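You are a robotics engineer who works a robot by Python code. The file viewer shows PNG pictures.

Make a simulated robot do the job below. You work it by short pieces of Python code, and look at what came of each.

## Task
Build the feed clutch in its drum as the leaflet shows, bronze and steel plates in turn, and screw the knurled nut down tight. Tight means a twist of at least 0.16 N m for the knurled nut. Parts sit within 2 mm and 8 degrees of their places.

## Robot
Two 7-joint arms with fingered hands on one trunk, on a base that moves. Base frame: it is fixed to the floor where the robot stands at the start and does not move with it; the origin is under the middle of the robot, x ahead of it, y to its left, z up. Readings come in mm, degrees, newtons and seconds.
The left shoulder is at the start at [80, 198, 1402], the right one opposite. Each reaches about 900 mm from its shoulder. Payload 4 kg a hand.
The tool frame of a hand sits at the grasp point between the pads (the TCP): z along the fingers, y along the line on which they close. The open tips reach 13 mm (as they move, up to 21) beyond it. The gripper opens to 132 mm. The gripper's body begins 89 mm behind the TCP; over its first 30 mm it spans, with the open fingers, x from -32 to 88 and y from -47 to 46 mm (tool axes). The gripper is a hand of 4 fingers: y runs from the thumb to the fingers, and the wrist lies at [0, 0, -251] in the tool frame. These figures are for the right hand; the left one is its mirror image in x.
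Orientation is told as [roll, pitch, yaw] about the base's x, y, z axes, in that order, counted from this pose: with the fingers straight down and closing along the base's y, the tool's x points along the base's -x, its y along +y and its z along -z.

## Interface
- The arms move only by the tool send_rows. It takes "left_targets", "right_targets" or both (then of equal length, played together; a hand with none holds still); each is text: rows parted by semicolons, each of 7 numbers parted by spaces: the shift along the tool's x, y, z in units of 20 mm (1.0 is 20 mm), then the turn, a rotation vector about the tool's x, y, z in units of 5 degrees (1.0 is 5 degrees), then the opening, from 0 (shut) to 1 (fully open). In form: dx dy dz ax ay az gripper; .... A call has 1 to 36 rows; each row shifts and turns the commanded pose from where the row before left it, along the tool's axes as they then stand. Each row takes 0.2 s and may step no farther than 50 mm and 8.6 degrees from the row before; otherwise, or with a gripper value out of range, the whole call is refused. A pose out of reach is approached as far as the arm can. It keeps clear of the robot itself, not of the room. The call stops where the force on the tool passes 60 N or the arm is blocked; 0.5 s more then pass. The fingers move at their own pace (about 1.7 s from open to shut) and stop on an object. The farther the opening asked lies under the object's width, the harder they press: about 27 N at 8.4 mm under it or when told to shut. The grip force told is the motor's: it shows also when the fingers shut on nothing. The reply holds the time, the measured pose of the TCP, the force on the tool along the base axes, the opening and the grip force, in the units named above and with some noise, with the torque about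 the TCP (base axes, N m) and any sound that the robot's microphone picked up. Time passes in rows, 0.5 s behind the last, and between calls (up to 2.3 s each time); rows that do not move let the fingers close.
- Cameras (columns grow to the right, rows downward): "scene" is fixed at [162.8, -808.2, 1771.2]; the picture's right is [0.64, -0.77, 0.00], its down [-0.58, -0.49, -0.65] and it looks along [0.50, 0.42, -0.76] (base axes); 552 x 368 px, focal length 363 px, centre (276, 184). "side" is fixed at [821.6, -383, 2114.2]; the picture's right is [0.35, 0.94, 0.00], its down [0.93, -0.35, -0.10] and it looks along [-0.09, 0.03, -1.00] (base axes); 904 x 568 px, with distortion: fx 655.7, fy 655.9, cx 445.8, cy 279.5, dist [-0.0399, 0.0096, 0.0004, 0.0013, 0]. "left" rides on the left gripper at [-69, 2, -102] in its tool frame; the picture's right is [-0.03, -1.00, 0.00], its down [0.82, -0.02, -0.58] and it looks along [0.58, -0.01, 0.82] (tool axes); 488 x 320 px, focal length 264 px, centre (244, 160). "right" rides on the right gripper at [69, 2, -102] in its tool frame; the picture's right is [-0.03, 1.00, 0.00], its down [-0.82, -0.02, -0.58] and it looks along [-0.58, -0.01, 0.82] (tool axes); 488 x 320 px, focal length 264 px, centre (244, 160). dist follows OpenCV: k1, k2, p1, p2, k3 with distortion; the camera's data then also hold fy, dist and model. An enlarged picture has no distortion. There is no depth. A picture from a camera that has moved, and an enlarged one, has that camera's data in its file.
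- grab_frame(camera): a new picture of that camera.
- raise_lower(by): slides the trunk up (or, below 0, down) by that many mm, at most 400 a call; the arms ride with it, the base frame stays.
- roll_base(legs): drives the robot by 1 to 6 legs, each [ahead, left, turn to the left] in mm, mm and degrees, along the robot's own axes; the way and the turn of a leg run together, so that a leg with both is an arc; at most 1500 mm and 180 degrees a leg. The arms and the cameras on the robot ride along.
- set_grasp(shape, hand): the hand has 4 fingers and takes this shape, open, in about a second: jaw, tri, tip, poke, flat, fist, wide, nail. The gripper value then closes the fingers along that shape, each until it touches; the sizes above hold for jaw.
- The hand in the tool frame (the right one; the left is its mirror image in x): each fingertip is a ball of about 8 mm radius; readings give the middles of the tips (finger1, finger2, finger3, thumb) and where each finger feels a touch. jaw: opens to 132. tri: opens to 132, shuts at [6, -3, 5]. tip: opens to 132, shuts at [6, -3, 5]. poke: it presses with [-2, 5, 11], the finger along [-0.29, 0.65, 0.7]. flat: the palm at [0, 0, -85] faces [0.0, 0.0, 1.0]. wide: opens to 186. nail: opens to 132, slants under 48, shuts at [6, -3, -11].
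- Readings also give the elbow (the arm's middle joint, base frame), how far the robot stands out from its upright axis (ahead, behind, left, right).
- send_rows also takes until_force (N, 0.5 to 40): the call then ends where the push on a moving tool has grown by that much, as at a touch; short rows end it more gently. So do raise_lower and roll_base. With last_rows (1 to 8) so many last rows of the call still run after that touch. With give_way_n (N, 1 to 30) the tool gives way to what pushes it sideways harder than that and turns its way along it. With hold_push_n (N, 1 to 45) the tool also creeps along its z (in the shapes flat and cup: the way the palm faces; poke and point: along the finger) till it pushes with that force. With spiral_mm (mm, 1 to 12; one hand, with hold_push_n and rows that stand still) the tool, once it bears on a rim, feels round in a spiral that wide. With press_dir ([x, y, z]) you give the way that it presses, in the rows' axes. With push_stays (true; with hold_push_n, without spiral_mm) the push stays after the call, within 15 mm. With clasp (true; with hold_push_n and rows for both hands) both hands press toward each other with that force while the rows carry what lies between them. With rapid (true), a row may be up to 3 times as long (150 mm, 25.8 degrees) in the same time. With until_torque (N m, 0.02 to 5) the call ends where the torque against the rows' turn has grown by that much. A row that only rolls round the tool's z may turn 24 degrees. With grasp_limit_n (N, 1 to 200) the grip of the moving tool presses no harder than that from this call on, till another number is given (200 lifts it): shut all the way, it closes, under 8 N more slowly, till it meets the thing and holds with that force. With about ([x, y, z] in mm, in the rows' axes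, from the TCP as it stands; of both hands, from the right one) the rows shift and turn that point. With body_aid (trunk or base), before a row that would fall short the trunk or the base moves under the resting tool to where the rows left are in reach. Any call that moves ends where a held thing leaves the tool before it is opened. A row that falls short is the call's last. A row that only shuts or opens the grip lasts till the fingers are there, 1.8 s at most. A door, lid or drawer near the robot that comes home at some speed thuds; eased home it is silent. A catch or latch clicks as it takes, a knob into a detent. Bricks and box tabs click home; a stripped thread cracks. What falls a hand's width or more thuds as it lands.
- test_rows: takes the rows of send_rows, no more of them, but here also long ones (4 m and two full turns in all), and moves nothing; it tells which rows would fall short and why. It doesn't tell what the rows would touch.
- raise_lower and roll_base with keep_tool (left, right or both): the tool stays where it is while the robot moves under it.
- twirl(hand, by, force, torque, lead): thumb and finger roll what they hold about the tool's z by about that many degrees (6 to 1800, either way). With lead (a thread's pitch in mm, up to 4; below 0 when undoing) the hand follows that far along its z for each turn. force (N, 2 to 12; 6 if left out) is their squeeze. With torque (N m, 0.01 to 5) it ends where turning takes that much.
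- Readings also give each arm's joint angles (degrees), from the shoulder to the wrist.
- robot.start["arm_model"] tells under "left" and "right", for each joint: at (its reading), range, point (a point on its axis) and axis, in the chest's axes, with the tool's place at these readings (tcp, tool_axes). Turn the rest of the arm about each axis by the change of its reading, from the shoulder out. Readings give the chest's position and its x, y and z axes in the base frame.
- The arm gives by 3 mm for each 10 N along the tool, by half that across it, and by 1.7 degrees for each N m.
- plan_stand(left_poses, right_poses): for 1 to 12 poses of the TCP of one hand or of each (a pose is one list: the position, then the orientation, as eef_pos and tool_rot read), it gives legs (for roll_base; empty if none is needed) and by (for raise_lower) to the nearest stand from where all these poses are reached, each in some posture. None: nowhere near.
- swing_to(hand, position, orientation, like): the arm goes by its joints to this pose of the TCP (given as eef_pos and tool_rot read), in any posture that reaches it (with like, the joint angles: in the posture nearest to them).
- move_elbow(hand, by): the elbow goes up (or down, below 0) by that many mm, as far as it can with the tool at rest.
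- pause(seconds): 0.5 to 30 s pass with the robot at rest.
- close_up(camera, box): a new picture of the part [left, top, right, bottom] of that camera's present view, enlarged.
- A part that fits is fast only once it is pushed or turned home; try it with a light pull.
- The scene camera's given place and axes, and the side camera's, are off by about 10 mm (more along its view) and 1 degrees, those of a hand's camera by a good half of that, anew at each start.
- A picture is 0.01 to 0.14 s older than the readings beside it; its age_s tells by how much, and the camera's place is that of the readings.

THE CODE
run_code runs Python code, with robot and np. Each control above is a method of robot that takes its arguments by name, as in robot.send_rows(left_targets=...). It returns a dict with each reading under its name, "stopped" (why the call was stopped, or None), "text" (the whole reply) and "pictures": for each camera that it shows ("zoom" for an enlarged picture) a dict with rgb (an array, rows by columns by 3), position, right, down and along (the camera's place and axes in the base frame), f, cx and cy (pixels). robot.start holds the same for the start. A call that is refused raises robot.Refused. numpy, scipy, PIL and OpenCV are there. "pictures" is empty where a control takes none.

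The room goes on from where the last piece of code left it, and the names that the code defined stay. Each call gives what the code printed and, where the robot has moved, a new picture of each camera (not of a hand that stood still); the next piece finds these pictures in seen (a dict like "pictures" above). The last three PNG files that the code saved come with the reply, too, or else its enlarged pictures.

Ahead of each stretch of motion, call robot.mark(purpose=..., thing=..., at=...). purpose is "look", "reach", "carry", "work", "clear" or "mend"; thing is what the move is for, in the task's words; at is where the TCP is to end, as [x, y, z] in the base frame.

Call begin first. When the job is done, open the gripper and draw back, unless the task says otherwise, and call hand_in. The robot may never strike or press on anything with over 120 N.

Request:
begin()

```text
The code runs in /workdir/runs/start0.
t: 0.0
left_eef_pos: [635.9, -18.0, 1150.3]
left_tool_rot: [0.0, 0.0, 0.1]
left_contact_force: [-0.7, -0.6, 0.7]
left_moment: [0.02, 0.01, -0.02]
left_gripper_width: 132.0
left_grasp_force: 0.1
left_shape: jaw
left_fingertips: [[-18.7, 74.3, 4.7], [18.6, 74.1, 4.2], [18.0, -74.0, 4.8], [-18.0, -73.6, 4.0]]
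left_joint angles: [-21.2, 53.8, 20.5, 43.8, 106.2, 163.5, -142.6]
left_elbow: [365.6, 85.2, 1292.3]
right_eef_pos: [306.3, -342.3, 986.9]
right_tool_rot: [0.1, 0.1, 0.0]
right_contact_force: [-1.1, -0.5, -0.5]
right_moment: [0.0, -0.02, -0.05]
right_gripper_width: 132.2
right_grasp_force: 0.1
right_shape: jaw
right_fingertips: [[18.1, 73.5, 5.7], [-17.5, 73.8, 5.4], [-17.7, -74.2, 5.5], [18.0, -73.6, 4.6]]
right_joint angles: [32.6, -42.1, 62.0, 97.2, 109.4, 160.1, -13.2]
right_elbow: [63.0, -186.6, 1132.8]
trunk travel left (down, up): [-812.0, 28.0]
robot x, y, heading: [-1.8, -3.2, 0.1]
stands out: [731.0, 275.0, 284.0, 425.0]
chest position: [3.3, -2.2, 1401.7]
chest axes: [[1.0, 0.0, -0.0022], [0.0, 1.0, 0.0009], [0.0022, -0.0009, 1.0]]
at 0 s; pictures: scene, right, left, side
```

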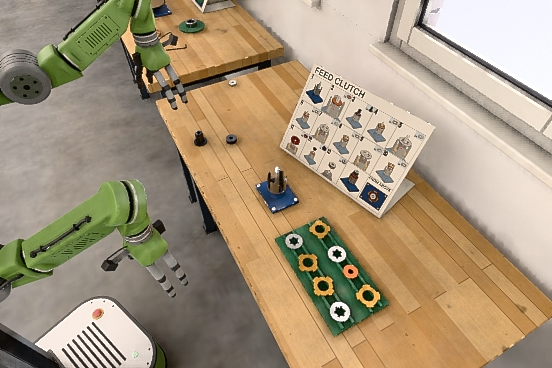

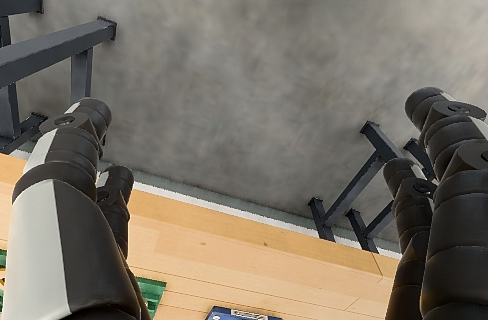

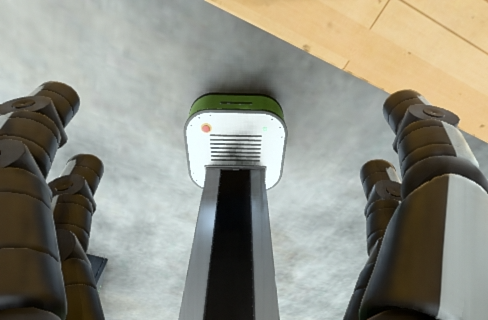

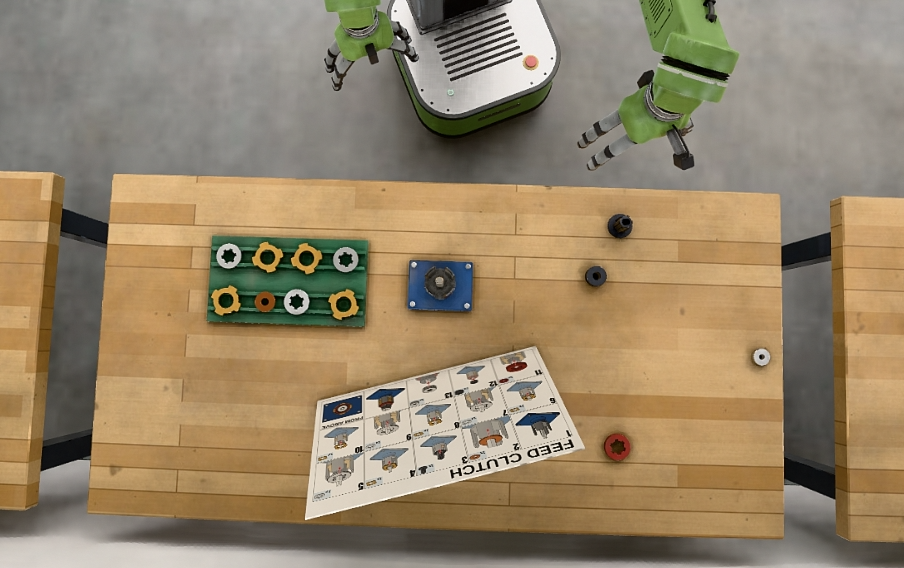

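```python
from PIL import Image
import os
def save(p,name):
    Image.fromarray(np.asarray(p['rgb']).astype(np.uint8)).save(name)
def cu(cam,box,name=None):
    r=robot.close_up(camera=cam,box=box)
    p=r['pictures']['zoom']
    if name: save(p,name)
    return p
p=cu('scene',[275,55,445,225],'a.png'); print(p['rgb'].shape,{k:v for k,v in p.items() if k!='rgb'})
p=cu('side',[295,335,595,525],'b.png'); print(p['rgb'].shape)
print(robot.start.keys())
print(robot.start['arm_model'])
for k,v in robot.start['pictures'].items(): print(k,{a:b for a,b in v.items() if a!='rgb'})
```

```text
(368, 552, 3) {'position': array([ 162.8, -808.2, 1771.2]), 'right': array([ 0.6396, -0.7687,  0.    ]), 'down': array([-0.5844, -0.4862, -0.6497]), 'along': array([ 0.4994,  0.4155, -0.7602]), 'f': 786.3, 'cx': 94.2, 'cy': 279.2, 'age_s': 0.089}
(571, 904, 3)
dict_keys(['stopped', 'text', 't', 'left_eef_pos', 'left_tool_rot', 'left_contact_force', 'left_moment', 'left_gripper_width', 'left_grasp_force', 'left_shape', 'left_fingertips', 'left_joint angles', 'left_elbow', 'right_eef_pos', 'right_tool_rot', 'right_contact_force', 'right_moment', 'right_gripper_width', 'right_grasp_force', 'right_shape', 'right_fingertips', 'right_joint angles', 'right_elbow', 'trunk travel left (down, up)', 'robot x, y, heading', 'stands out', 'chest position', 'chest axes', 'pictures', 'arm_model'])
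{'left': {'at': [-21.25, 53.8, 20.46, 43.79, 106.16, 163.48, -142.57], 'range': [[-107.0, 107.0], [-66.0, 124.0], [-26.0, 95.0], [2.0, 147.0], [-164.0, 164.0], [-164.0, 164.0], [-172.0, 172.0]], 'point': [[76.6, 198.9, 100.2], [76.9, 198.8, 0.1], [203.4, 149.6, -98.7], [363.2, 87.5, -109.2], [459.2, 50.1, -94.9], [629.7, -16.1, 3.1], [630.0, -16.2, -66.9]], 'axis': [[-0.0022, 0.0009, 1.0], [-0.3624, -0.932, 0.0], [-0.3624, -0.932, 0.0], [-0.3624, -0.932, 0.0], [-0.8215, 0.3194, -0.4723], [-0.6897, 0.5268, 0.4968], [-0.0039, 0.0013, 1.0]], 'slides': [False, False, False, False, False, False, False], 'tcp': [630.7, -16.4, -248.2], 'tool_axes': [[-1.0, -0.0001, -0.0039], [-0.0001, 1.0, -0.0013], [0.0039, -0.0013, -1.0]]}, 'right': {'at': [32.61, -42.12, 62.02, 97.24, 109.39, 160.09, -13.25], 'range': [[-107.0, 107.0], [-66.0, 124.0], [-26.0, 95.0], [2.0, 147.0], [-164.0, 164.0], [-164.0, 164.0], [-172.0, 172.0]], 'point': [[76.6, -196.2, 100.5], [76.9, -196.3, 0.5], [-17.7, -135.7, -124.3], [59.3, -184.8, -269.8], [146.3, -240.5, -257.1], [301.6, -339.9, -162.0], [301.8, -340.0, -232.0]], 'axis': [[0.0022, -0.0009, -1.0], [-0.539, -0.8423, -0.0004], [-0.539, -0.8423, -0.0004], [-0.539, -0.8423, -0.0004], [0.7486, -0.4792, 0.4583], [0.8448, -0.199, -0.4966], [0.004, -0.001, -1.0]], 'slides': [False, False, False, False, False, False, False], 'tcp': [302.6, -340.2, -413.3], 'tool_axes': [[-1.0, 0.0001, -0.0039], [0.0001, 1.0, -0.001], [0.004, -0.001, -1.0]]}}
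scene {'position': array([ 162.8, -808.2, 1771.2]), 'right': array([ 0.6396, -0.7687,  0.    ]), 'down': array([-0.5844, -0.4862, -0.6497]), 'along': array([ 0.4994,  0.4155, -0.7602]), 'f': 363.2, 'cx': 276.0, 'cy': 184.0, 'age_s': 0.089}
right {'position': array([ 238.2, -340.7, 1088.1]), 'right': array([2.490e-02, 9.997e-01, 4.000e-04]), 'down': array([ 0.8161, -0.0206,  0.5775]), 'along': array([ 0.5774, -0.0141, -0.8163]), 'f': 264.0, 'cx': 244.0, 'cy': 160.0, 'age_s': 0.048}
left {'position': array([ 703.9,  -17.3, 1252.9]), 'right': array([ 0.0259, -0.9997, -0.0012]), 'down': array([-0.815 , -0.0218,  0.5791]), 'along': array([-0.5789, -0.0141, -0.8153]), 'f': 264.0, 'cx': 244.0, 'cy': 160.0, 'age_s': 0.05}
side {'position': array([ 821.6, -383. , 2114.2]), 'right': array([0.3514, 0.9362, 0.    ]), 'down': array([ 0.9319, -0.3498, -0.0961]), 'along': array([-0.09  ,  0.0338, -0.9954]), 'f': 655.7, 'cx': 445.8, 'cy': 279.5, 'fy': 655.9, 'dist': array([-0.0399,  0.0096,  0.0004,  0.0013,  0.    ]), 'model': 'radial', 'age_s': 0.106}
at 0 s; pictures: a.png, b.png
```

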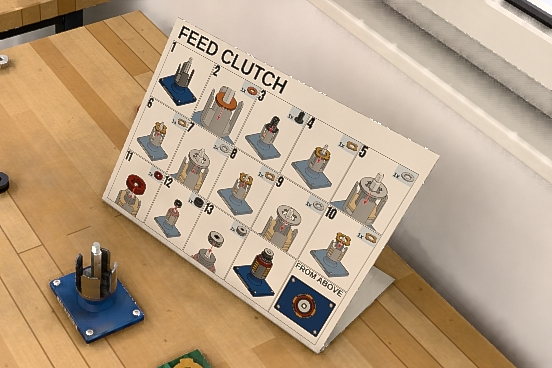

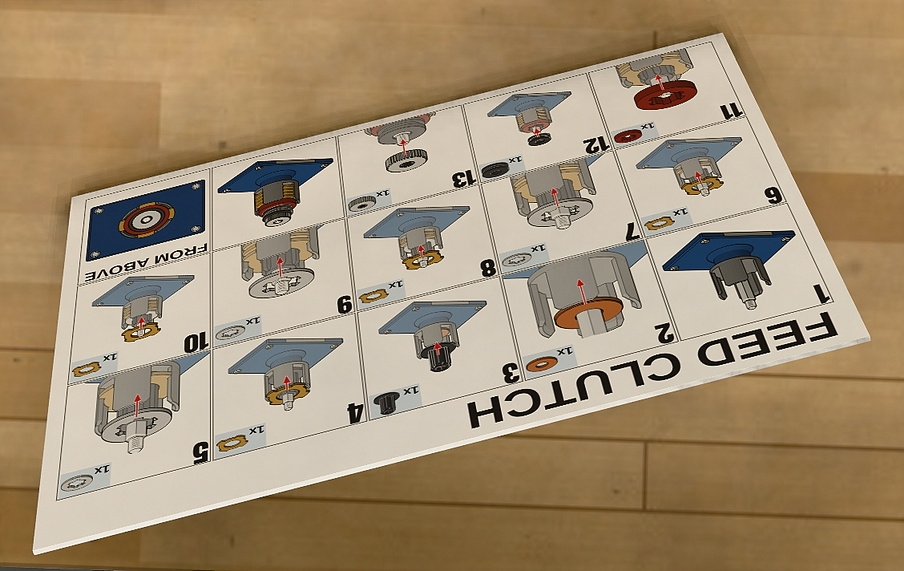

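```python
import cv2
def proj(p,X):
    X=np.asarray(X,float); d=X-np.asarray(p['position'])
    x=d@np.asarray(p['right']); y=d@np.asarray(p['down']); z=d@np.asarray(p['along'])
    xn,yn=x/z,y/z
    if 'dist' in p and p.get('dist') is not None:
        k1,k2,p1,p2,k3=p['dist']; r2=xn*xn+yn*yn; rad=1+k1*r2+k2*r2*r2+k3*r2**3
        xn,yn=xn*rad+2*p1*xn*yn+p2*(r2+2*xn*xn), yn*rad+p1*(r2+2*yn*yn)+2*p2*xn*yn
    return np.stack([p['f']*xn+p['cx'],p.get('fy',p['f'])*yn+p['cy']],-1)
def ray(p,u,v):
    xn=(u-p['cx'])/p['f']; yn=(v-p['cy'])/p.get('fy',p['f'])
    if 'dist' in p and p.get('dist') is not None:
        q=cv2.undistortPoints(np.array([[[u,v]]],float),np.array([[p['f'],0,p['cx']],[0,p.get('fy',p['f']),p['cy']],[0,0,1]]),np.asarray(p['dist']))
        xn,yn=q[0,0]
    d=xn*np.asarray(p['right'])+yn*np.asarray(p['down'])+np.asarray(p['along'])
    return np.asarray(p['position'],float),d/np.linalg.norm(d)
def onz(p,u,v,z):
    o,d=ray(p,u,v); return o+d*(z-o[2])/d[2]
def tri(rs):
    A=np.zeros((3,3));b=np.zeros(3)
    for o,d in rs:
        M=np.eye(3)-np.outer(d,d);A+=M;b+=M@o
    X=np.linalg.solve(A,b)
    return X,[np.linalg.norm(np.cross(X-o,d)) for o,d in rs]
for i,box in enumerate([[470,335,590,480],[390,360,510,500],[300,380,420,520]]):
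    w=box[2]-box[0];h=box[3]-box[1]
    p=cu('side',box); print(p['rgb'].shape,p['f'])
    Image.fromarray(np.asarray(p['rgb'])[::-1,::-1]).save(f'l{i}.png')
```

```text
(571, 904, 3) 2564.1
(571, 904, 3) 2655.3
(571, 904, 3) 2641.2
at 0 s; pictures: l0.png, l1.png, l2.png
```

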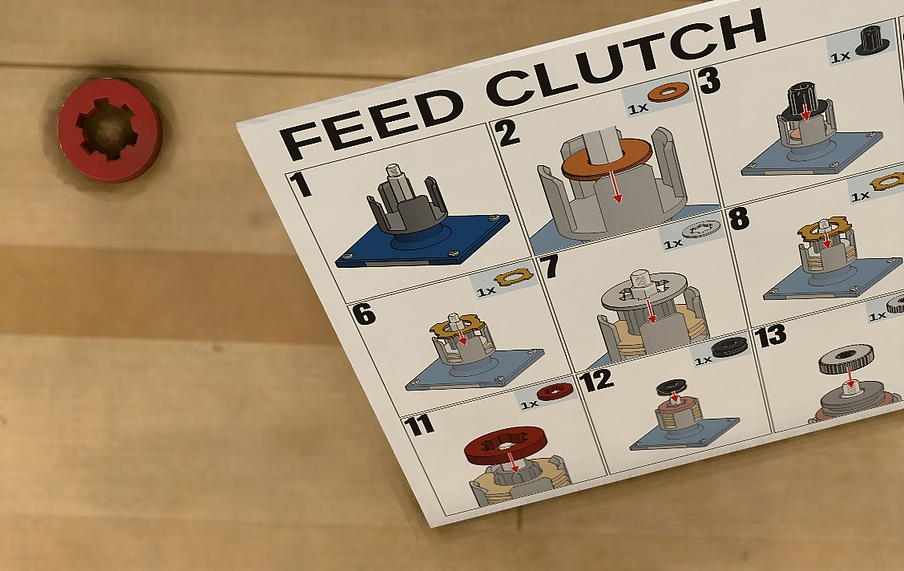

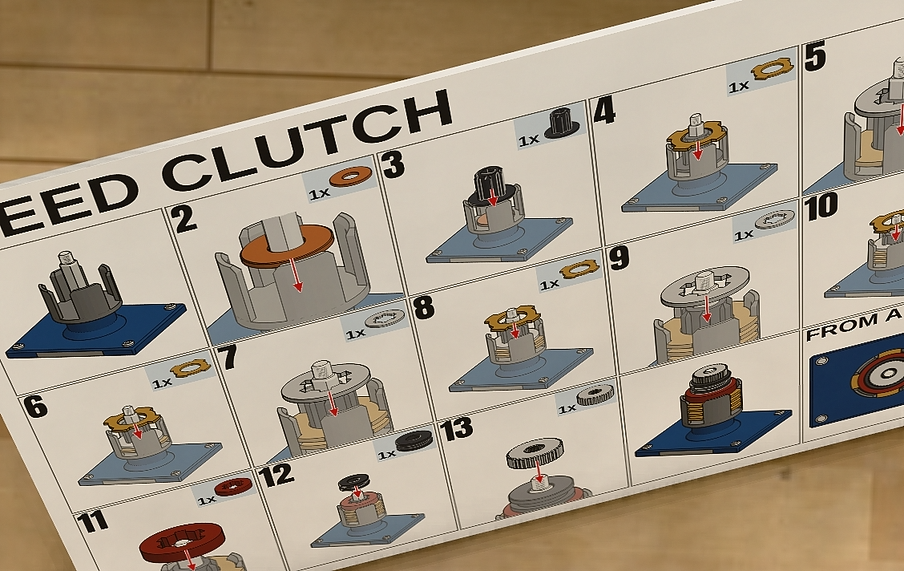

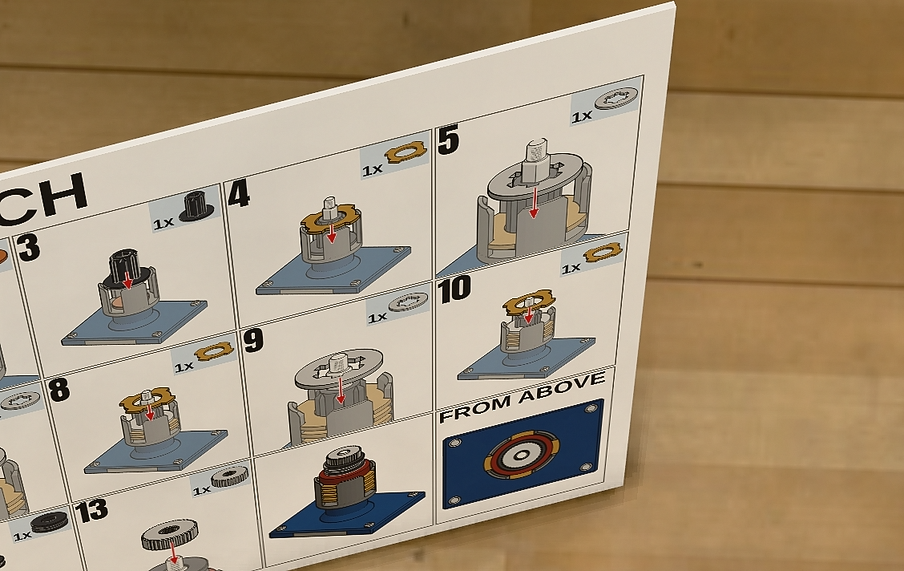

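```python
Z={}
Z['tray']=cu('side',[200,228,376,336],'a.png')
Z['drum']=cu('side',[390,250,490,320],'b.png')
Z['hub']=cu('side',[560,205,660,295],'c.png')
for k in Z: print(k,Z[k]['f'],Z[k]['cx'],Z[k]['cy'])
```

```text
tray 3333.4 1258.8 272.7
drum 5345.6 499.6 240.2
hub 4140.1 -587.5 472.4
at 0 s; pictures: a.png, b.png, c.png
```

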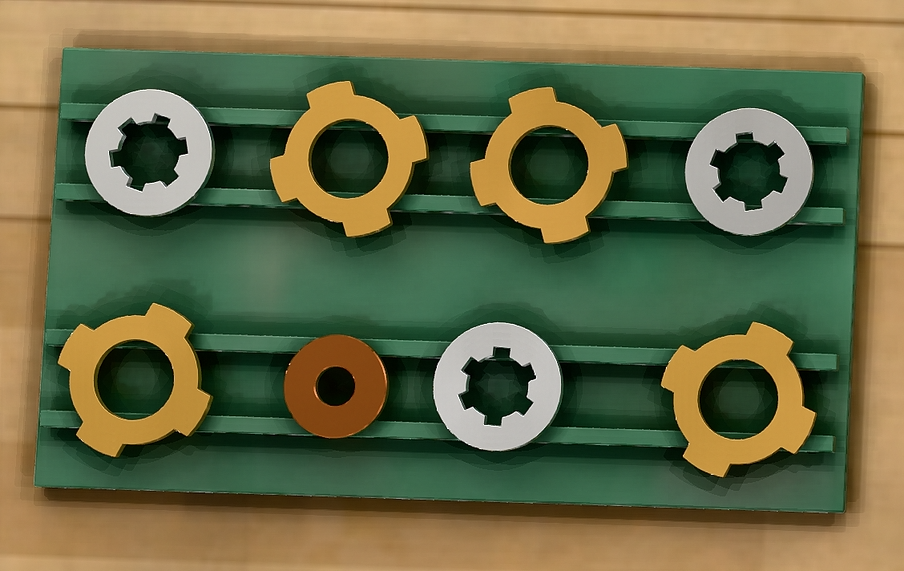

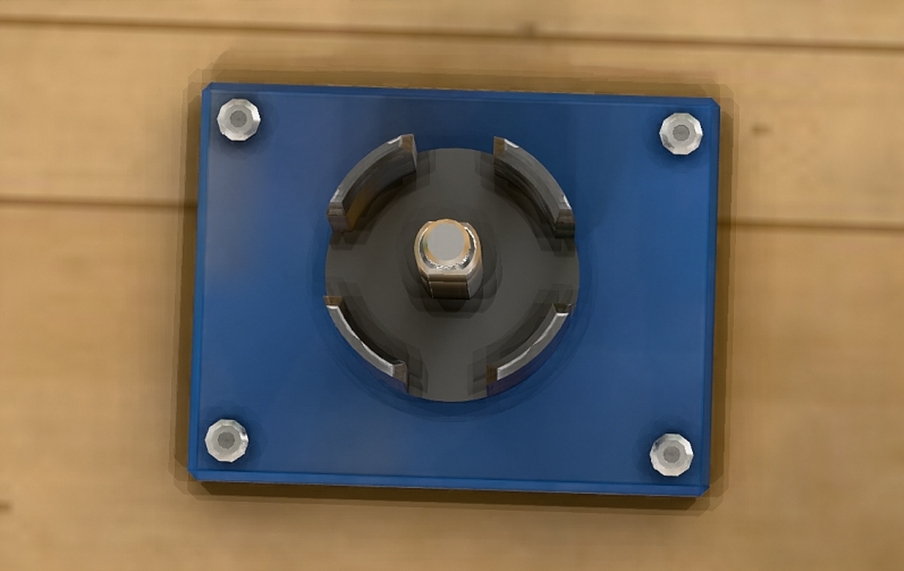

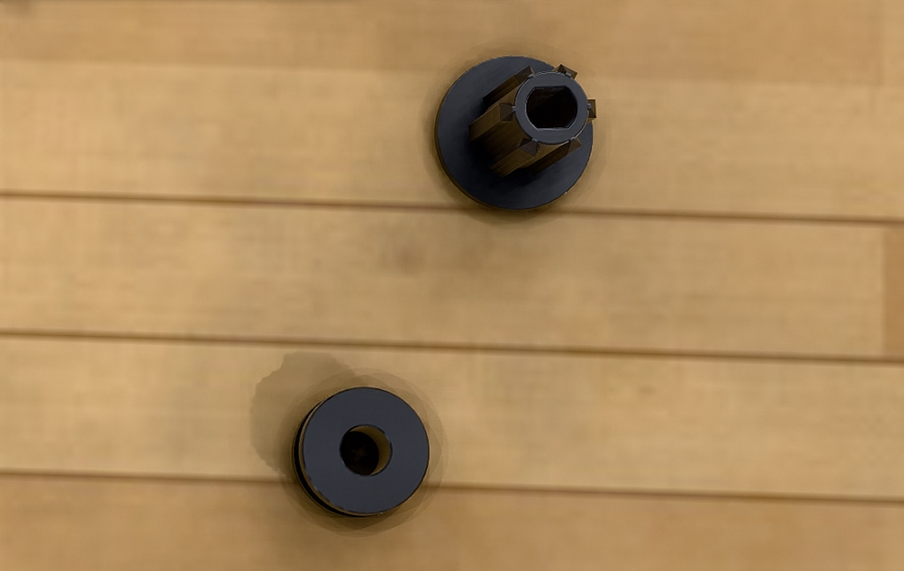

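```python
S={}
S['tray']=cu('scene',[265,210,400,340],'a.png')
S['drum']=cu('scene',[245,158,310,218],'b.png')
S['hub']=cu('scene',[180,110,250,160],'c.png')
for k in S: print(k,S[k]['f'],S[k]['cx'],S[k]['cy'])
```

```text
tray 1028.2 116.1 -73.6
drum 2227.9 266.8 159.5
hub 2673.4 725.0 544.6
at 0 s; pictures: a.png, b.png, c.png
```

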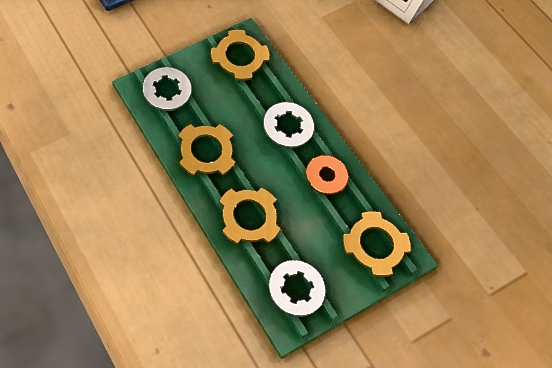

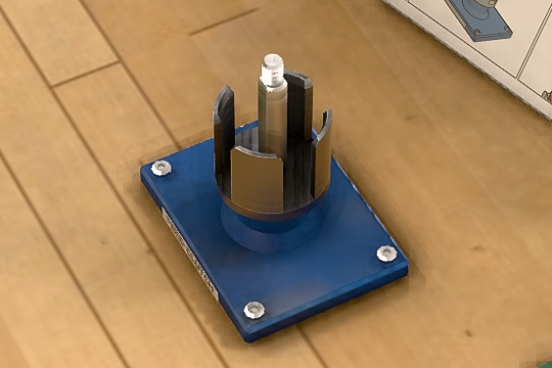

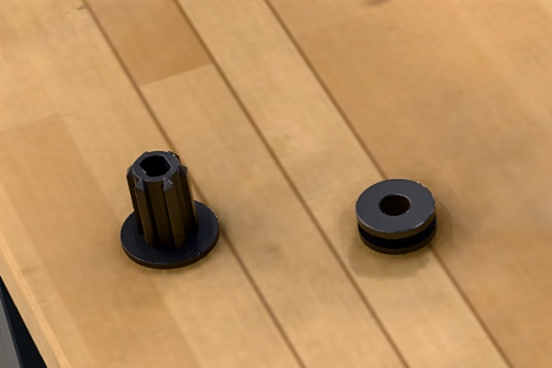

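```python
pairs={
'bolt_a':(('drum',238,119),('drum',254,309)),
'bolt_b':(('drum',681,133),('drum',161,167)),
'bolt_c':(('drum',226,440),('drum',386,253)),
'shafttop':(('drum',447,240),('drum',272,60)),
'hubtop':(('hub',551,107),('hub',155,165)),
'spring':(('hub',365,450),('hub',395,205)),
's1':(('tray',149,151),('tray',297,287)),
'b1':(('tray',349,158),('tray',249,214)),
'b2':(('tray',549,164),('tray',206,149)),
's2':(('tray',749,171),('tray',167,88)),
'b3':(('tray',135,379),('tray',377,242)),
'w':(('tray',336,385),('tray',327,174)),
's3':(('tray',498,386),('tray',289,123)),
'b4':(('tray',738,398),('tray',240,53)),
}
T0={}
for k,(a,b) in pairs.items():
    X,e=tri([ray(Z[a[0]],a[1],a[2]),ray(S[b[0]],b[1],b[2])]); T0[k]=X
    print(k,X.round(1),np.round(e,1))
Z['nut']=cu('side',[725,330,800,385],'a.png')
Z['red']=cu('side',[580,420,660,475],'b.png')
S['nut']=cu('scene',[205,62,265,102],'c.png')
```

```text
bolt_a [ 662.7 -386.5  892.7] [1.9 1.9]
bolt_b [ 701.4 -292.   894. ] [2.3 2.3]
bolt_c [ 731.3 -414.9  893.2] [1.6 1.6]
shafttop [ 716.2 -353.8 1005. ] [2.2 2.2]
hubtop [728.2   7.6 927. ] [3.8 3.8]
spring [802.3 -73.3 897.2] [3.2 3.2]
s1 [ 524.8 -710.1  891.8] [0.5 0.5]
b1 [ 553.2 -640.7  893.4] [0.4 0.4]
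b2 [ 581.  -572.   893.4] [0.7 0.7]
s2 [ 609.5 -503.3  895.3] [1.1 1.1]
b3 [ 603.5 -742.2  893.3] [1. 1.]
w [ 631.3 -673.2  894. ] [0.4 0.4]
s3 [ 652.7 -616.9  896.2] [0.1 0.1]
b4 [ 687.5 -535.4  898. ] [0.6 0.6]
at 0 s; pictures: a.png, b.png, c.png
```

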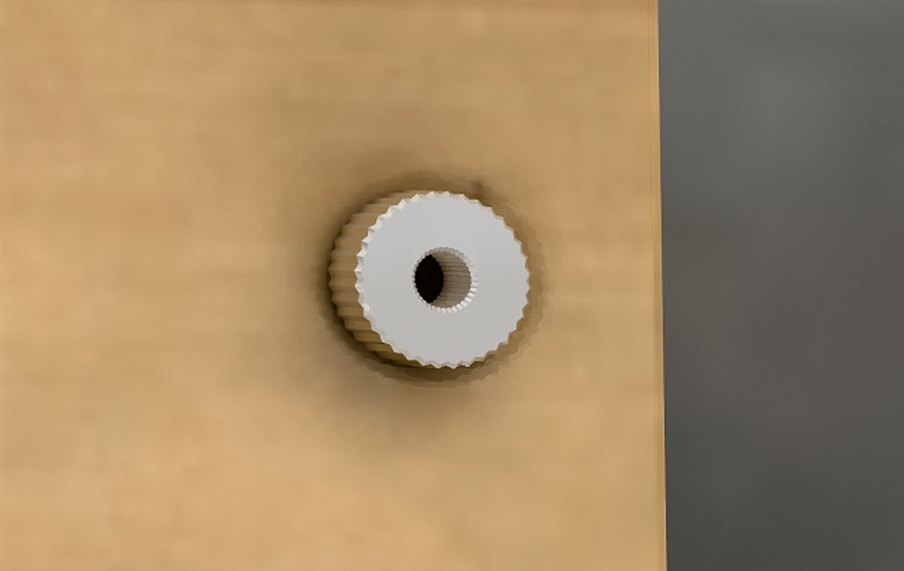

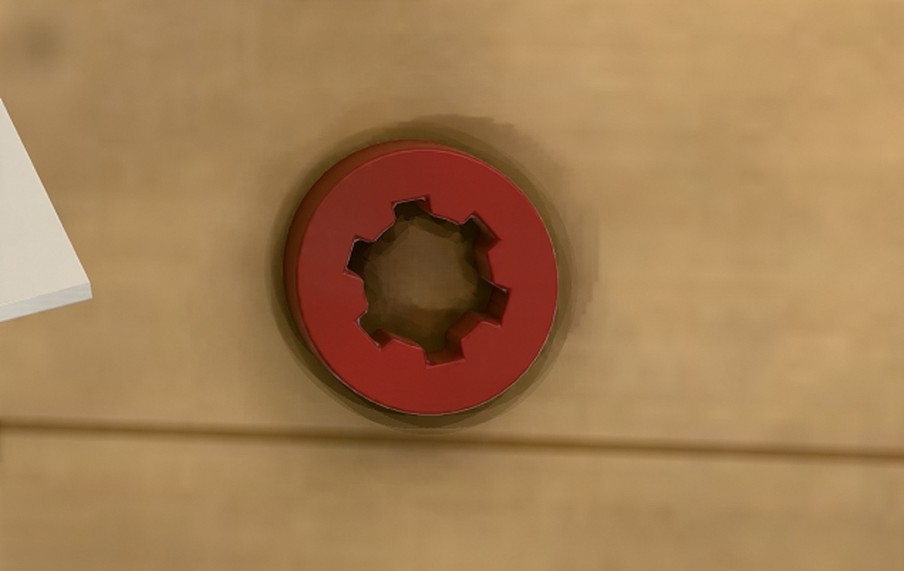

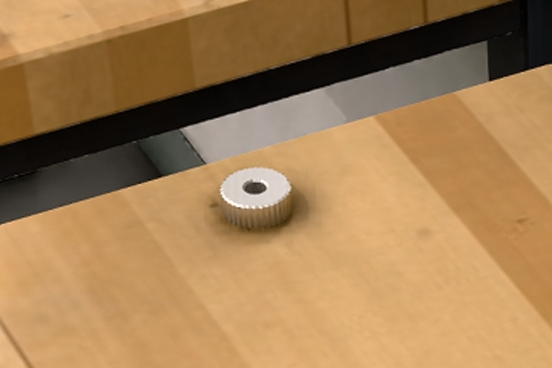

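```python
S['rh']=cu('scene',[100,215,210,305],'a.png')
Z['lh']=cu('side',[565,60,715,185],'b.png')
Z['rh']=cu('side',[305,0,445,100],'c.png')
from scipy.spatial.transform import Rotation as Rot
R0=np.diag([-1.,1,-1])
def Rtool(rpy): return Rot.from_euler('xyz',rpy,degrees=True).as_matrix()@R0
st=robot.start
for h,ps in (('right',[S['rh'],Z['rh']]),('left',[Z['lh']])):
    R=Rtool(st[h+'_tool_rot']);P=np.array(st[h+'_eef_pos'])
    tips=np.array(st[h+'_fingertips'])@R.T+P
    for p in ps: print(h,proj(p,tips).round(0).tolist())
X,e=tri([ray(Z['nut'],443,279),ray(S['nut'],255,187)]);print('nut',X,e)
print('red',onz(Z['red'],429,282,892))
sd=st['pictures']['side']
for uv in [(113,175),(779,194),(783,538),(88,513)]: print('table',onz(sd,*uv,880).round(0))
print('leaf',[onz(sd,u,v,z).round(0) for u,v,z in [(536,346,880),(318,401,880)]])
print(tri([ray(sd,584,448),ray(st['pictures']['scene'],313,66)]),tri([ray(sd,305,519),ray(st['pictures']['scene'],435,126)]))
```

```text
right [[211.0, 171.0], [259.0, 130.0], [422.0, 276.0], [373.0, 320.0]]
right [[602.0, 247.0], [641.0, 346.0], [207.0, 504.0], [171.0, 401.0]]
left [[618.0, 355.0], [576.0, 254.0], [170.0, 407.0], [211.0, 504.0]]
nut [1050.92373194  160.02789742  897.25436245] [np.float64(3.6998502762637693), np.float64(3.699850276263839)]
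red [1111.49582125 -154.75324145  892.        ]
table [ 291. -876.  880.]
table [781. 320. 880.]
table [1377.   73.  880.]
table [  884. -1117.   880.]
leaf [array([ 887., -227.,  880.]), array([ 839., -644.,  880.])]
(array([1033.04266305, -243.40766455, 1139.95013137]), [np.float64(5.3305767551150405), np.float64(5.330576755115249)]) (array([ 986.3822362 , -660.59855992, 1151.84917853]), [np.float64(0.2177154962148586), np.float64(0.21771549621485467)])
at 0 s; pictures: a.png, b.png, c.png
```

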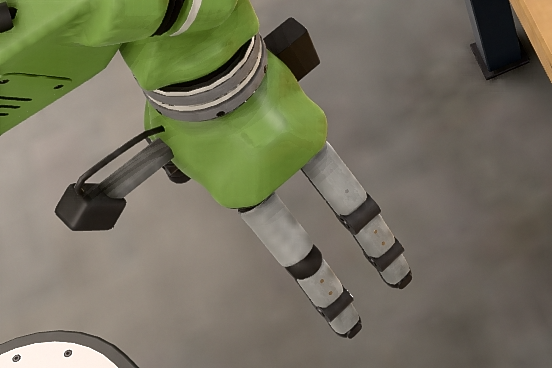

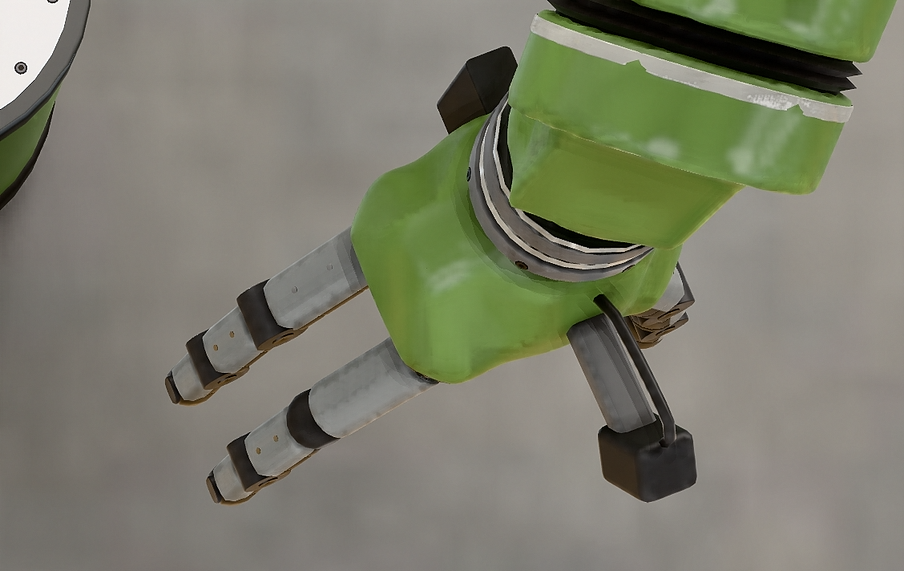

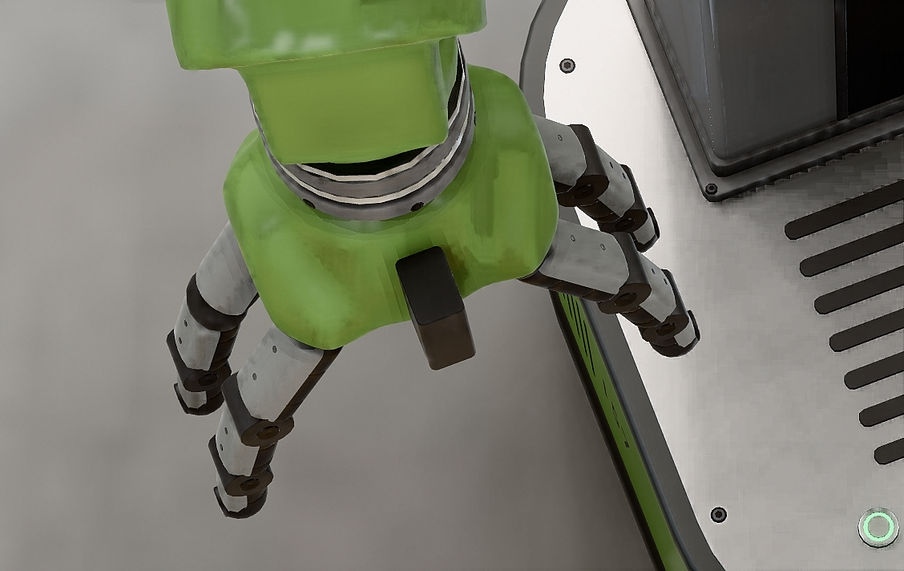

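```python
from scipy.optimize import least_squares
AM=st['arm_model']
def fk(h,q):
    m=AM[h];R=np.eye(3);t=np.zeros(3);pts=[]
    for i in range(7):
        a=np.array(m['axis'][i]);a=a/np.linalg.norm(a);p=np.array(m['point'][i])
        pts.append(R@p+t)
        Ri=Rot.from_rotvec(a*np.radians(q[i]-m['at'][i])).as_matrix()
        t=t+R@(p-Ri@p);R=R@Ri
    return R@np.array(m['tcp'])+t,R@np.array(m['tool_axes']).T,np.array(pts)
def Rz(d): return Rot.from_euler('z',d,degrees=True).as_matrix()
def ik(h,P,rpy,base,q0,zc=1401.7):
    Rb=Rz(base[2]);o=np.array([base[0],base[1],zc])+Rb@np.array([5,1,0])
    Pl=Rb.T@(np.array(P)-o);Rl=Rb.T@Rtool(rpy)
    lo,hi=np.array(AM[h]['range']).T
    def f(q):
        p,R,_=fk(h,q)
        return np.r_[p-Pl,300*Rot.from_matrix(R@Rl.T).as_rotvec(),0.003*(q-q0)]
    s=least_squares(f,np.clip(q0,lo+1e-3,hi-1e-3),bounds=(lo,hi))
    p,R,pts=fk(h,s.x)
    return s.x,np.linalg.norm(s.fun[:6]),pts@Rb.T+o
HD=-22.3
U=Rz(HD)@np.array([0,1.,0]);V=Rz(HD)@np.array([1.,0,0])
def uv(P): return np.array([np.dot(P,U),np.dot(P,V)]).round(0)
for k,X in T0.items(): print(k,uv(X))
print('edge',uv([291,-876,0]),uv([781,320,0]),'nut',uv([1051,160,0]),'red',uv([1111,-155,0]))
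rp=[[525,-710,890,0,0,-22],[603,-742,890,0,0,-22],[687,-535,890,0,0,-22],[716,-354,1040,0,0,-22],[716,-354,950,0,0,-22]]
lp=[[728,8,915,0,0,158],[802,-73,890,0,0,158],[716,-354,1070,0,0,158],[716,-354,970,0,0,158]]
print(robot.plan_stand(right_poses=rp,left_poses=lp))
print(robot.plan_stand(right_poses=rp,left_poses=lp+[[1051,160,890,0,0,158],[1111,-155,890,0,0,158]]))
```

```text
bolt_a [-106.  760.]
bolt_b [ -4. 760.]
bolt_c [-106.  834.]
shafttop [-56. 797.]
hubtop [283. 671.]
spring [237. 770.]
s1 [-458.  755.]
b1 [-383.  755.]
b2 [-309.  755.]
s2 [-234.  755.]
b3 [-458.  840.]
w [-383.  840.]
s3 [-323.  838.]
b4 [-234.  839.]
edge [-700.  602.] [592. 601.] nut [547. 912.] red [ 278. 1087.]
{'stopped': None, 'text': 'legs: [[300.0, -225.0, 0.0]]\nby: 0.0', 'legs': [[300.0, -225.0, 0.0]], 'by': 0.0, 'pictures': {}}
{'stopped': None, 'text': 'legs: [[525.0, -75.0, 0.0], [0.0, 0.0, -30.0]]\nby: 0.0', 'legs': [[525.0, -75.0, 0.0], [0.0, 0.0, -30.0]], 'by': 0.0, 'pictures': {}}
at 0 s; pictures: scene, side
```

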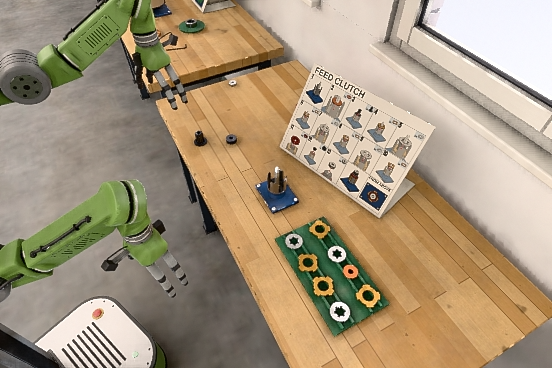

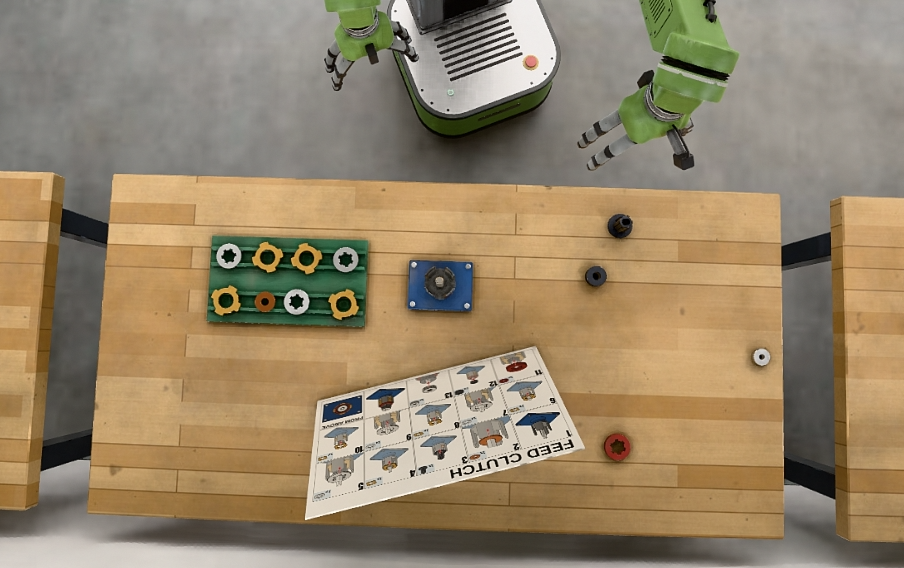

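```python
def xy(u,v): return (u*U+v*V)[:2]
qr=np.array(st['right_joint angles']);ql=np.array(st['left_joint angles'])
np.set_printoptions(suppress=True,linewidth=160,precision=2)
for (u,v) in [(-60,280),(0,400),(30,440)]:
    base=[*xy(u,v),HD];print('base',u,v,np.round(base))
    for nm,P in [('s1',[525,-710,895]),('b3',[603,-742,895]),('s2',[609,-503,895]),('drum',[716,-354,1040]),('drumlo',[716,-354,960])]:
        q,e,pts=ik('right',P,[0,0,HD],base,qr);print('  R',nm,q.round(0),round(e,1),pts[3].round(0))
    for nm,P in [('hub',[728,8,915]),('spr',[802,-73,890]),('red',[1111,-155,890]),('nut',[1051,160,890]),('drum',[716,-354,1070])]:
        q,e,pts=ik('left',P,[0,0,HD-90],base,ql*[1,1,1,1,1,1,0]);print('  L',nm,q.round(0),round(e,1),pts[3].round(0))
```

```text
base -60 280 [ 236. -162.  -22.]
  R s1 [ 27.   3.  32.  66. 135. 127.  17.] 0.0 [ 326. -477. 1119.]
  R b3 [ 23.  24.  21.  50. 141. 117.  28.] 0.0 [ 387. -524. 1155.]
  R s2 [ -3.  -7.  34.  78. 131. 133.  44.] 0.0 [ 322. -403. 1102.]
  R drum [-25.  10.  48.  60. 106. 164.  40.] 0.0 [ 430. -366. 1180.]
  R drumlo [-25.  14.  29.  68. 124. 143.  59.] 0.0 [ 418. -366. 1139.]
  L hub [ 25.  -1.   6. 110. 115. 154.  90.] 0.0 [ 437.   -6. 1070.]
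  L spr [ 13.  11.   6.  90. 129. 136. 115.] 0.0 [ 503.  -26. 1087.]
  L red [ 11.  69. -12.  19. 159.  75. 148.] 108.6 [ 698.  -71. 1279.]
  L nut [ 37.  68. -12.  19. 157.  79. 121.] 67.8 [ 693.   69. 1275.]
  L drum [-24.   7.  62.  49. 106. 164. 130.] 0.0 [ 519. -146. 1210.]
base 0 400 [ 370. -152.  -22.]
  R s1 [ 44. -12.  40.  77. 132. 132.  -2.] 0.0 [ 402. -431. 1106.]
  R b3 [ 36.   3.  33.  66. 135. 127.   9.] 0.0 [ 444. -481. 1120.]
  R s2 [  8. -31.  38.  99. 130. 135.  32.] 0.0 [ 348. -349. 1096.]
  R drum [-24. -33.  83.  69. 106. 164.  40.] 0.0 [ 430. -362. 1180.]
  R drumlo [-24. -14.  38.  95. 106. 164.  40.] 0.0 [ 430. -362. 1100.]
  L hub [ 24. -23.   4. 133. 118. 150.  94.] 0.0 [ 434.   -1. 1077.]
  L spr [  7. -10.   5. 116. 123. 144. 116.] 0.0 [ 514.    4. 1066.]
  L red [  7.  67. -12.  19. 155.  85. 148.] 12.9 [ 823.  -78. 1267.]
  L nut [ 39.  40.   1.  50. 144. 111. 105.] 0.0 [ 758.   72. 1171.]
  L drum [-39. -17.  84.  51. 106. 164. 145.] 0.0 [ 579. -103. 1210.]
base 30 440 [ 418. -139.  -22.]
  R s1 [ 51. -14.  41.  77. 132. 131.  -9.] 0.0 [ 440. -418. 1106.]
  R b3 [ 43.  -0.  35.  67. 134. 128.   2.] 0.0 [ 474. -465. 1117.]
  R s2 [ 17. -38.  39. 104. 131. 133.  25.] 0.0 [ 372. -312. 1102.]
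  R drum [-22. -47.  86.  79. 106. 164.  37.] 0.0 [ 430. -351. 1180.]
  R drumlo [-22. -26.  42. 102. 106. 164.  38.] 0.0 [ 430. -351. 1100.]
  L hub [ 20. -32.   3. 140. 124. 142. 104.] 0.0 [ 429.   20. 1096.]
  L spr [  2. -17.   4. 123. 124. 143. 122.] 0.0 [ 522.   32. 1069.]
  L red [  5.  46.  -2.  44. 146. 106. 141.] 0.0 [ 821.  -64. 1189.]
  L nut [ 39.  27.   5.  67. 137. 123.  98.] 0.0 [ 757.   71. 1129.]
  L drum [-46. -20.  86.  52. 106. 164. 152.] 0.0 [ 611.  -88. 1210.]
at 0 s; pictures: none, as the robot has not moved
```

```python
from scipy.spatial.transform import Slerp
r=robot.grab_frame(camera='right');print(r['text'][:600]);print(r.keys())
LAST=dict(st)
CMD={h:(np.array(st[h+'_eef_pos']),Rtool([0,0,0])) for h in('left','right')}
GR={'left':1.0,'right':1.0}
def upd(r):
    for k,v in r.items():
        if k!='pictures': LAST[k]=v
    return r
def meas(h): return np.array(LAST[h+'_eef_pos']),Rtool(LAST[h+'_tool_rot'])
def yawR(y): return Rtool([0,0,y])
def show(h,r=None):
    r=r or LAST
    print(h,'t',r['t'],'stop',r.get('stopped'),'pos',r[h+'_eef_pos'],'rot',r[h+'_tool_rot'],'F',r[h+'_contact_force'],'M',r[h+'_moment'],'w',r[h+'_gripper_width'],'g',r[h+'_grasp_force'])
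    print('   tips',r[h+'_fingertips'],'q',r[h+'_joint angles'],{k:v for k,v in r.items() if 'touch' in k or 'sound' in k})
def curve(pts,rad=30,n=400):
    # polyline with rounded corners
    pts=[np.array(p,float) for p in pts];out=[pts[0]]
    for i in range(1,len(pts)-1):
        a,b,c=pts[i-1],pts[i],pts[i+1]
        ra=min(rad,np.linalg.norm(a-b)*(0.5 if i>1 else 0.8));rc=min(rad,np.linalg.norm(c-b)*(0.5 if i<len(pts)-2 else 0.8))
        p0=b+(a-b)/np.linalg.norm(a-b)*ra;p2=b+(c-b)/np.linalg.norm(c-b)*rc
        for t in np.linspace(0,1,20): out.append((1-t)**2*p0+2*t*(1-t)*b+t*t*p2)
    out.append(pts[-1]);out=np.array(out)
    s=np.r_[0,np.cumsum(np.linalg.norm(np.diff(out,axis=0),axis=1))]
    return out,s
def ease(n,a=0.3):
    t=(np.arange(2000)+.5)/2000;v=np.minimum(1,np.minimum(t,1-t)/a+0.08);c=np.r_[0,np.cumsum(v)];c/=c[-1]
    return np.interp(np.arange(1,n+1)/n,np.linspace(0,1,2001),c)
def plan(h,pts,R1=None,g=None,step=35,n=None,rad=30,turn=(0,1),gspan=(0,1),start=None,lin=False):
    P0,Ra=start or CMD[h]
    R1=Ra if R1 is None else R1
    c,s=curve([P0]+list(pts),rad);L=s[-1]
    w=Rot.from_matrix(Ra.T@R1).as_rotvec();ang=np.degrees(np.linalg.norm(w))
    if n is None: n=int(max(2,np.ceil(L/step*1.35),np.ceil(ang/8.2*1.4/(turn[1]-turn[0]))))
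    e=np.arange(1,n+1)/n if lin else ease(n)
    g0=GR[h];g=g0 if g is None else g
    out=[]
    for x in e:
        P=np.array([np.interp(x*L,s,c[:,k]) for k in range(3)]) if L>1e-9 else P0
        f=np.clip((x-turn[0])/(turn[1]-turn[0]),0,1);fg=np.clip((x-gspan[0])/(gspan[1]-gspan[0]),0,1)
        out.append((P,Ra@Rot.from_rotvec(w*f).as_matrix(),g0+(g-g0)*fg))
    return out
def rows(h,seq,start=None):
    P,R=start or CMD[h];o=[]
    for P1,R1,g in seq:
        d=R.T@(P1-P)/20;w=np.degrees(Rot.from_matrix(R.T@R1).as_rotvec())/5
        o.append(' '.join('%.4f'%x for x in [*d,*w,g]));P,R=P1,R1
    return '; '.join(o)
def run(seqs,**kw):
    n=max(len(s) for s in seqs.values())
    a={h+'_targets':rows(h,list(s)+[s[-1]]*(n-len(s))) for h,s in seqs.items()}
    r=upd(robot.send_rows(**a,**kw))
    for h,s in seqs.items():
        CMD[h]=(s[-1][0],s[-1][1]);GR[h]=s[-1][2]
        if r['stopped']: CMD[h]=meas(h)
        show(h,r);print('   err',(meas(h)[0]-s[-1][0]).round(1))
    return r
sq=plan('left',[[520,170,1130],[330,263,1060]],yawR(30),rad=120)
print(len(sq),robot.test_rows(left_targets=rows('left',sq))['text'])
```

```text
taken
dict_keys(['stopped', 'text', 'taken', 'pictures'])
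17 left hand would fall short: row 9, 10, 11, 12, 13, 14, 15, 17 (row 9: joint 3, 6 at its end (1 is at the shoulder); short by 21.0 mm and 1.0 degrees; no clear posture reaches the last pose from here; it does with the base 0.0 mm ahead and 100.0 to the left; it does with the tool turned by [14.0, -4.0, 0.0] degrees about the base axes; with body_aid the robot looks for a place from which the rows are in reach)
left fingertips at the last pose, as now bent (base frame): [[307.0, 337.0, 1056.0], [275.0, 319.0, 1056.0], [350.0, 190.0, 1056.0], [381.0, 208.0, 1056.0]]
at 0 s; pictures: scene, side
```

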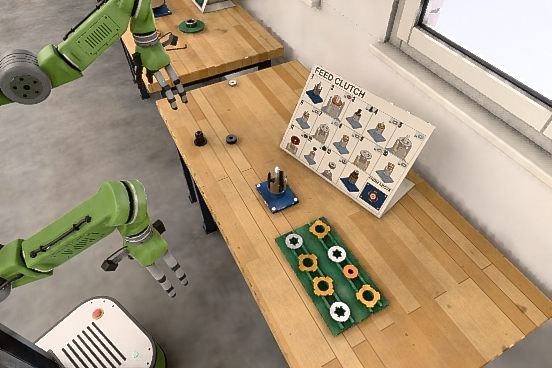

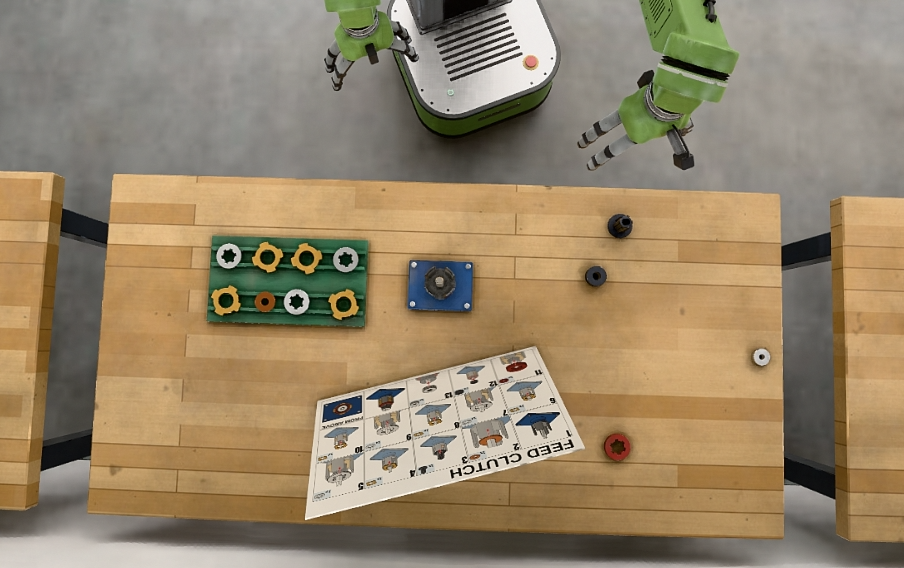

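```python
for d in [150,175,200,250,300,350,400,450,500,550,575,600,625]:
    ok=[]
    for z in range(860,1200,20):
        q,e,_=ik('left',[82+d,200,z],[0,0,120],[0,0,0],np.array([0,0,40,80,110,155,0.]))
        if e<0.5: ok.append(z)
    print(d,(min(ok),max(ok)) if ok else None)
```

```text
150 (860, 1020)
175 (860, 1020)
200 (860, 1020)
250 (860, 1060)
300 (860, 1060)
350 (860, 1060)
400 (860, 1080)
450 (860, 1140)
500 (860, 1180)
550 (860, 1180)
575 (860, 1180)
600 (920, 1180)
625 (1000, 1180)
at 0 s; pictures: none, as the robot has not moved
```

```python
sq=plan('left',[[440,290,1035]],yawR(30))
t=robot.test_rows(left_targets=rows('left',sq))['text'];print(t)
if 'fall short' not in t:
    robot.mark(purpose='reach',thing='hub (left hand comes in, clear of the leaflet)',at=[440,290,1035])
    r=run({'left':sq})
    tgt=xy(-30,330)-np.array([-1.8,-3.2]);th=HD-0.1
    al=Rz(-th/2-0.1)[:2,:2]@tgt/np.sinc(th/2/180)
    print(al)
    robot.mark(purpose='reach',thing='thrust washer on the tray',at=[*xy(-369,638).round(),987])
    r=upd(robot.roll_base(legs=[[float(al[0]),float(al[1]),th]]));print(r['text'])
```

```text
every row is in reach
left fingertips at the last pose, as now bent (base frame): [[417.0, 364.0, 1031.0], [386.0, 346.0, 1031.0], [460.0, 218.0, 1031.0], [491.0, 236.0, 1031.0]]
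left t 4.2 stop None pos [439.1, 288.9, 1036.2] rot [-0.1, 0.1, 30.0] F [0.4, 0.0, -0.5] M [0.0, 0.01, -0.02] w 132.0 g 0.1
   tips [[-18.7, 74.3, 4.7], [18.6, 74.1, 4.2], [18.0, -74.0, 4.8], [-18.0, -73.6, 4.0]] q [14.6, -26.7, 80.0, 63.3, 111.0, 158.5, -143.7] {}
   err [-0.9 -1.1  1.2]
[321.08 -90.62]
t: 7.2
left_eef_pos: [812.7, -51.8, 1035.9]
left_tool_rot: [0.1, 0.0, 7.5]
left_contact_force: [-0.8, 0.4, -0.4]
left_moment: [-0.01, -0.01, 0.0]
left_gripper_width: 132.0
left_grasp_force: 0.0
left_shape: jaw
left_fingertips: [[-18.7, 74.3, 4.7], [18.6, 74.1, 4.2], [18.0, -74.0, 4.8], [-18.0, -73.6, 4.0]]
left_joint angles: [14.5, -26.8, 80.2, 63.2, 110.7, 158.5, -143.7]
left_elbow: [526.6, -6.4, 1184.7]
right_eef_pos: [449.1, -584.0, 987.2]
right_tool_rot: [0.1, 0.2, -22.5]
right_contact_force: [-0.1, 0.5, 0.4]
right_moment: [-0.03, -0.05, -0.05]
right_gripper_width: 132.2
right_grasp_force: 0.2
right_shape: jaw
right_fingertips: [[18.1, 73.5, 5.7], [-17.5, 73.8, 5.4], [-17.7, -74.2, 5.5], [18.0, -73.6, 4.6]]
right_joint angles: [32.5, -40.9, 60.2, 97.8, 108.8, 160.7, -13.7]
right_elbow: [281.6, -345.4, 1130.1]
trunk travel left (down, up): [-814.0, 26.0]
robot x, y, heading: [293.9, -152.3, -22.6]
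stands out: [527.0, 275.0, 375.0, 424.0]
chest position: [297.3, -151.0, 1404.9]
chest axes: [[0.9241, -0.3821, -0.0024], [0.3821, 0.9241, 0.0004], [0.0021, -0.0013, 1.0]]
at 7 s; pictures: scene, right, left, side
```

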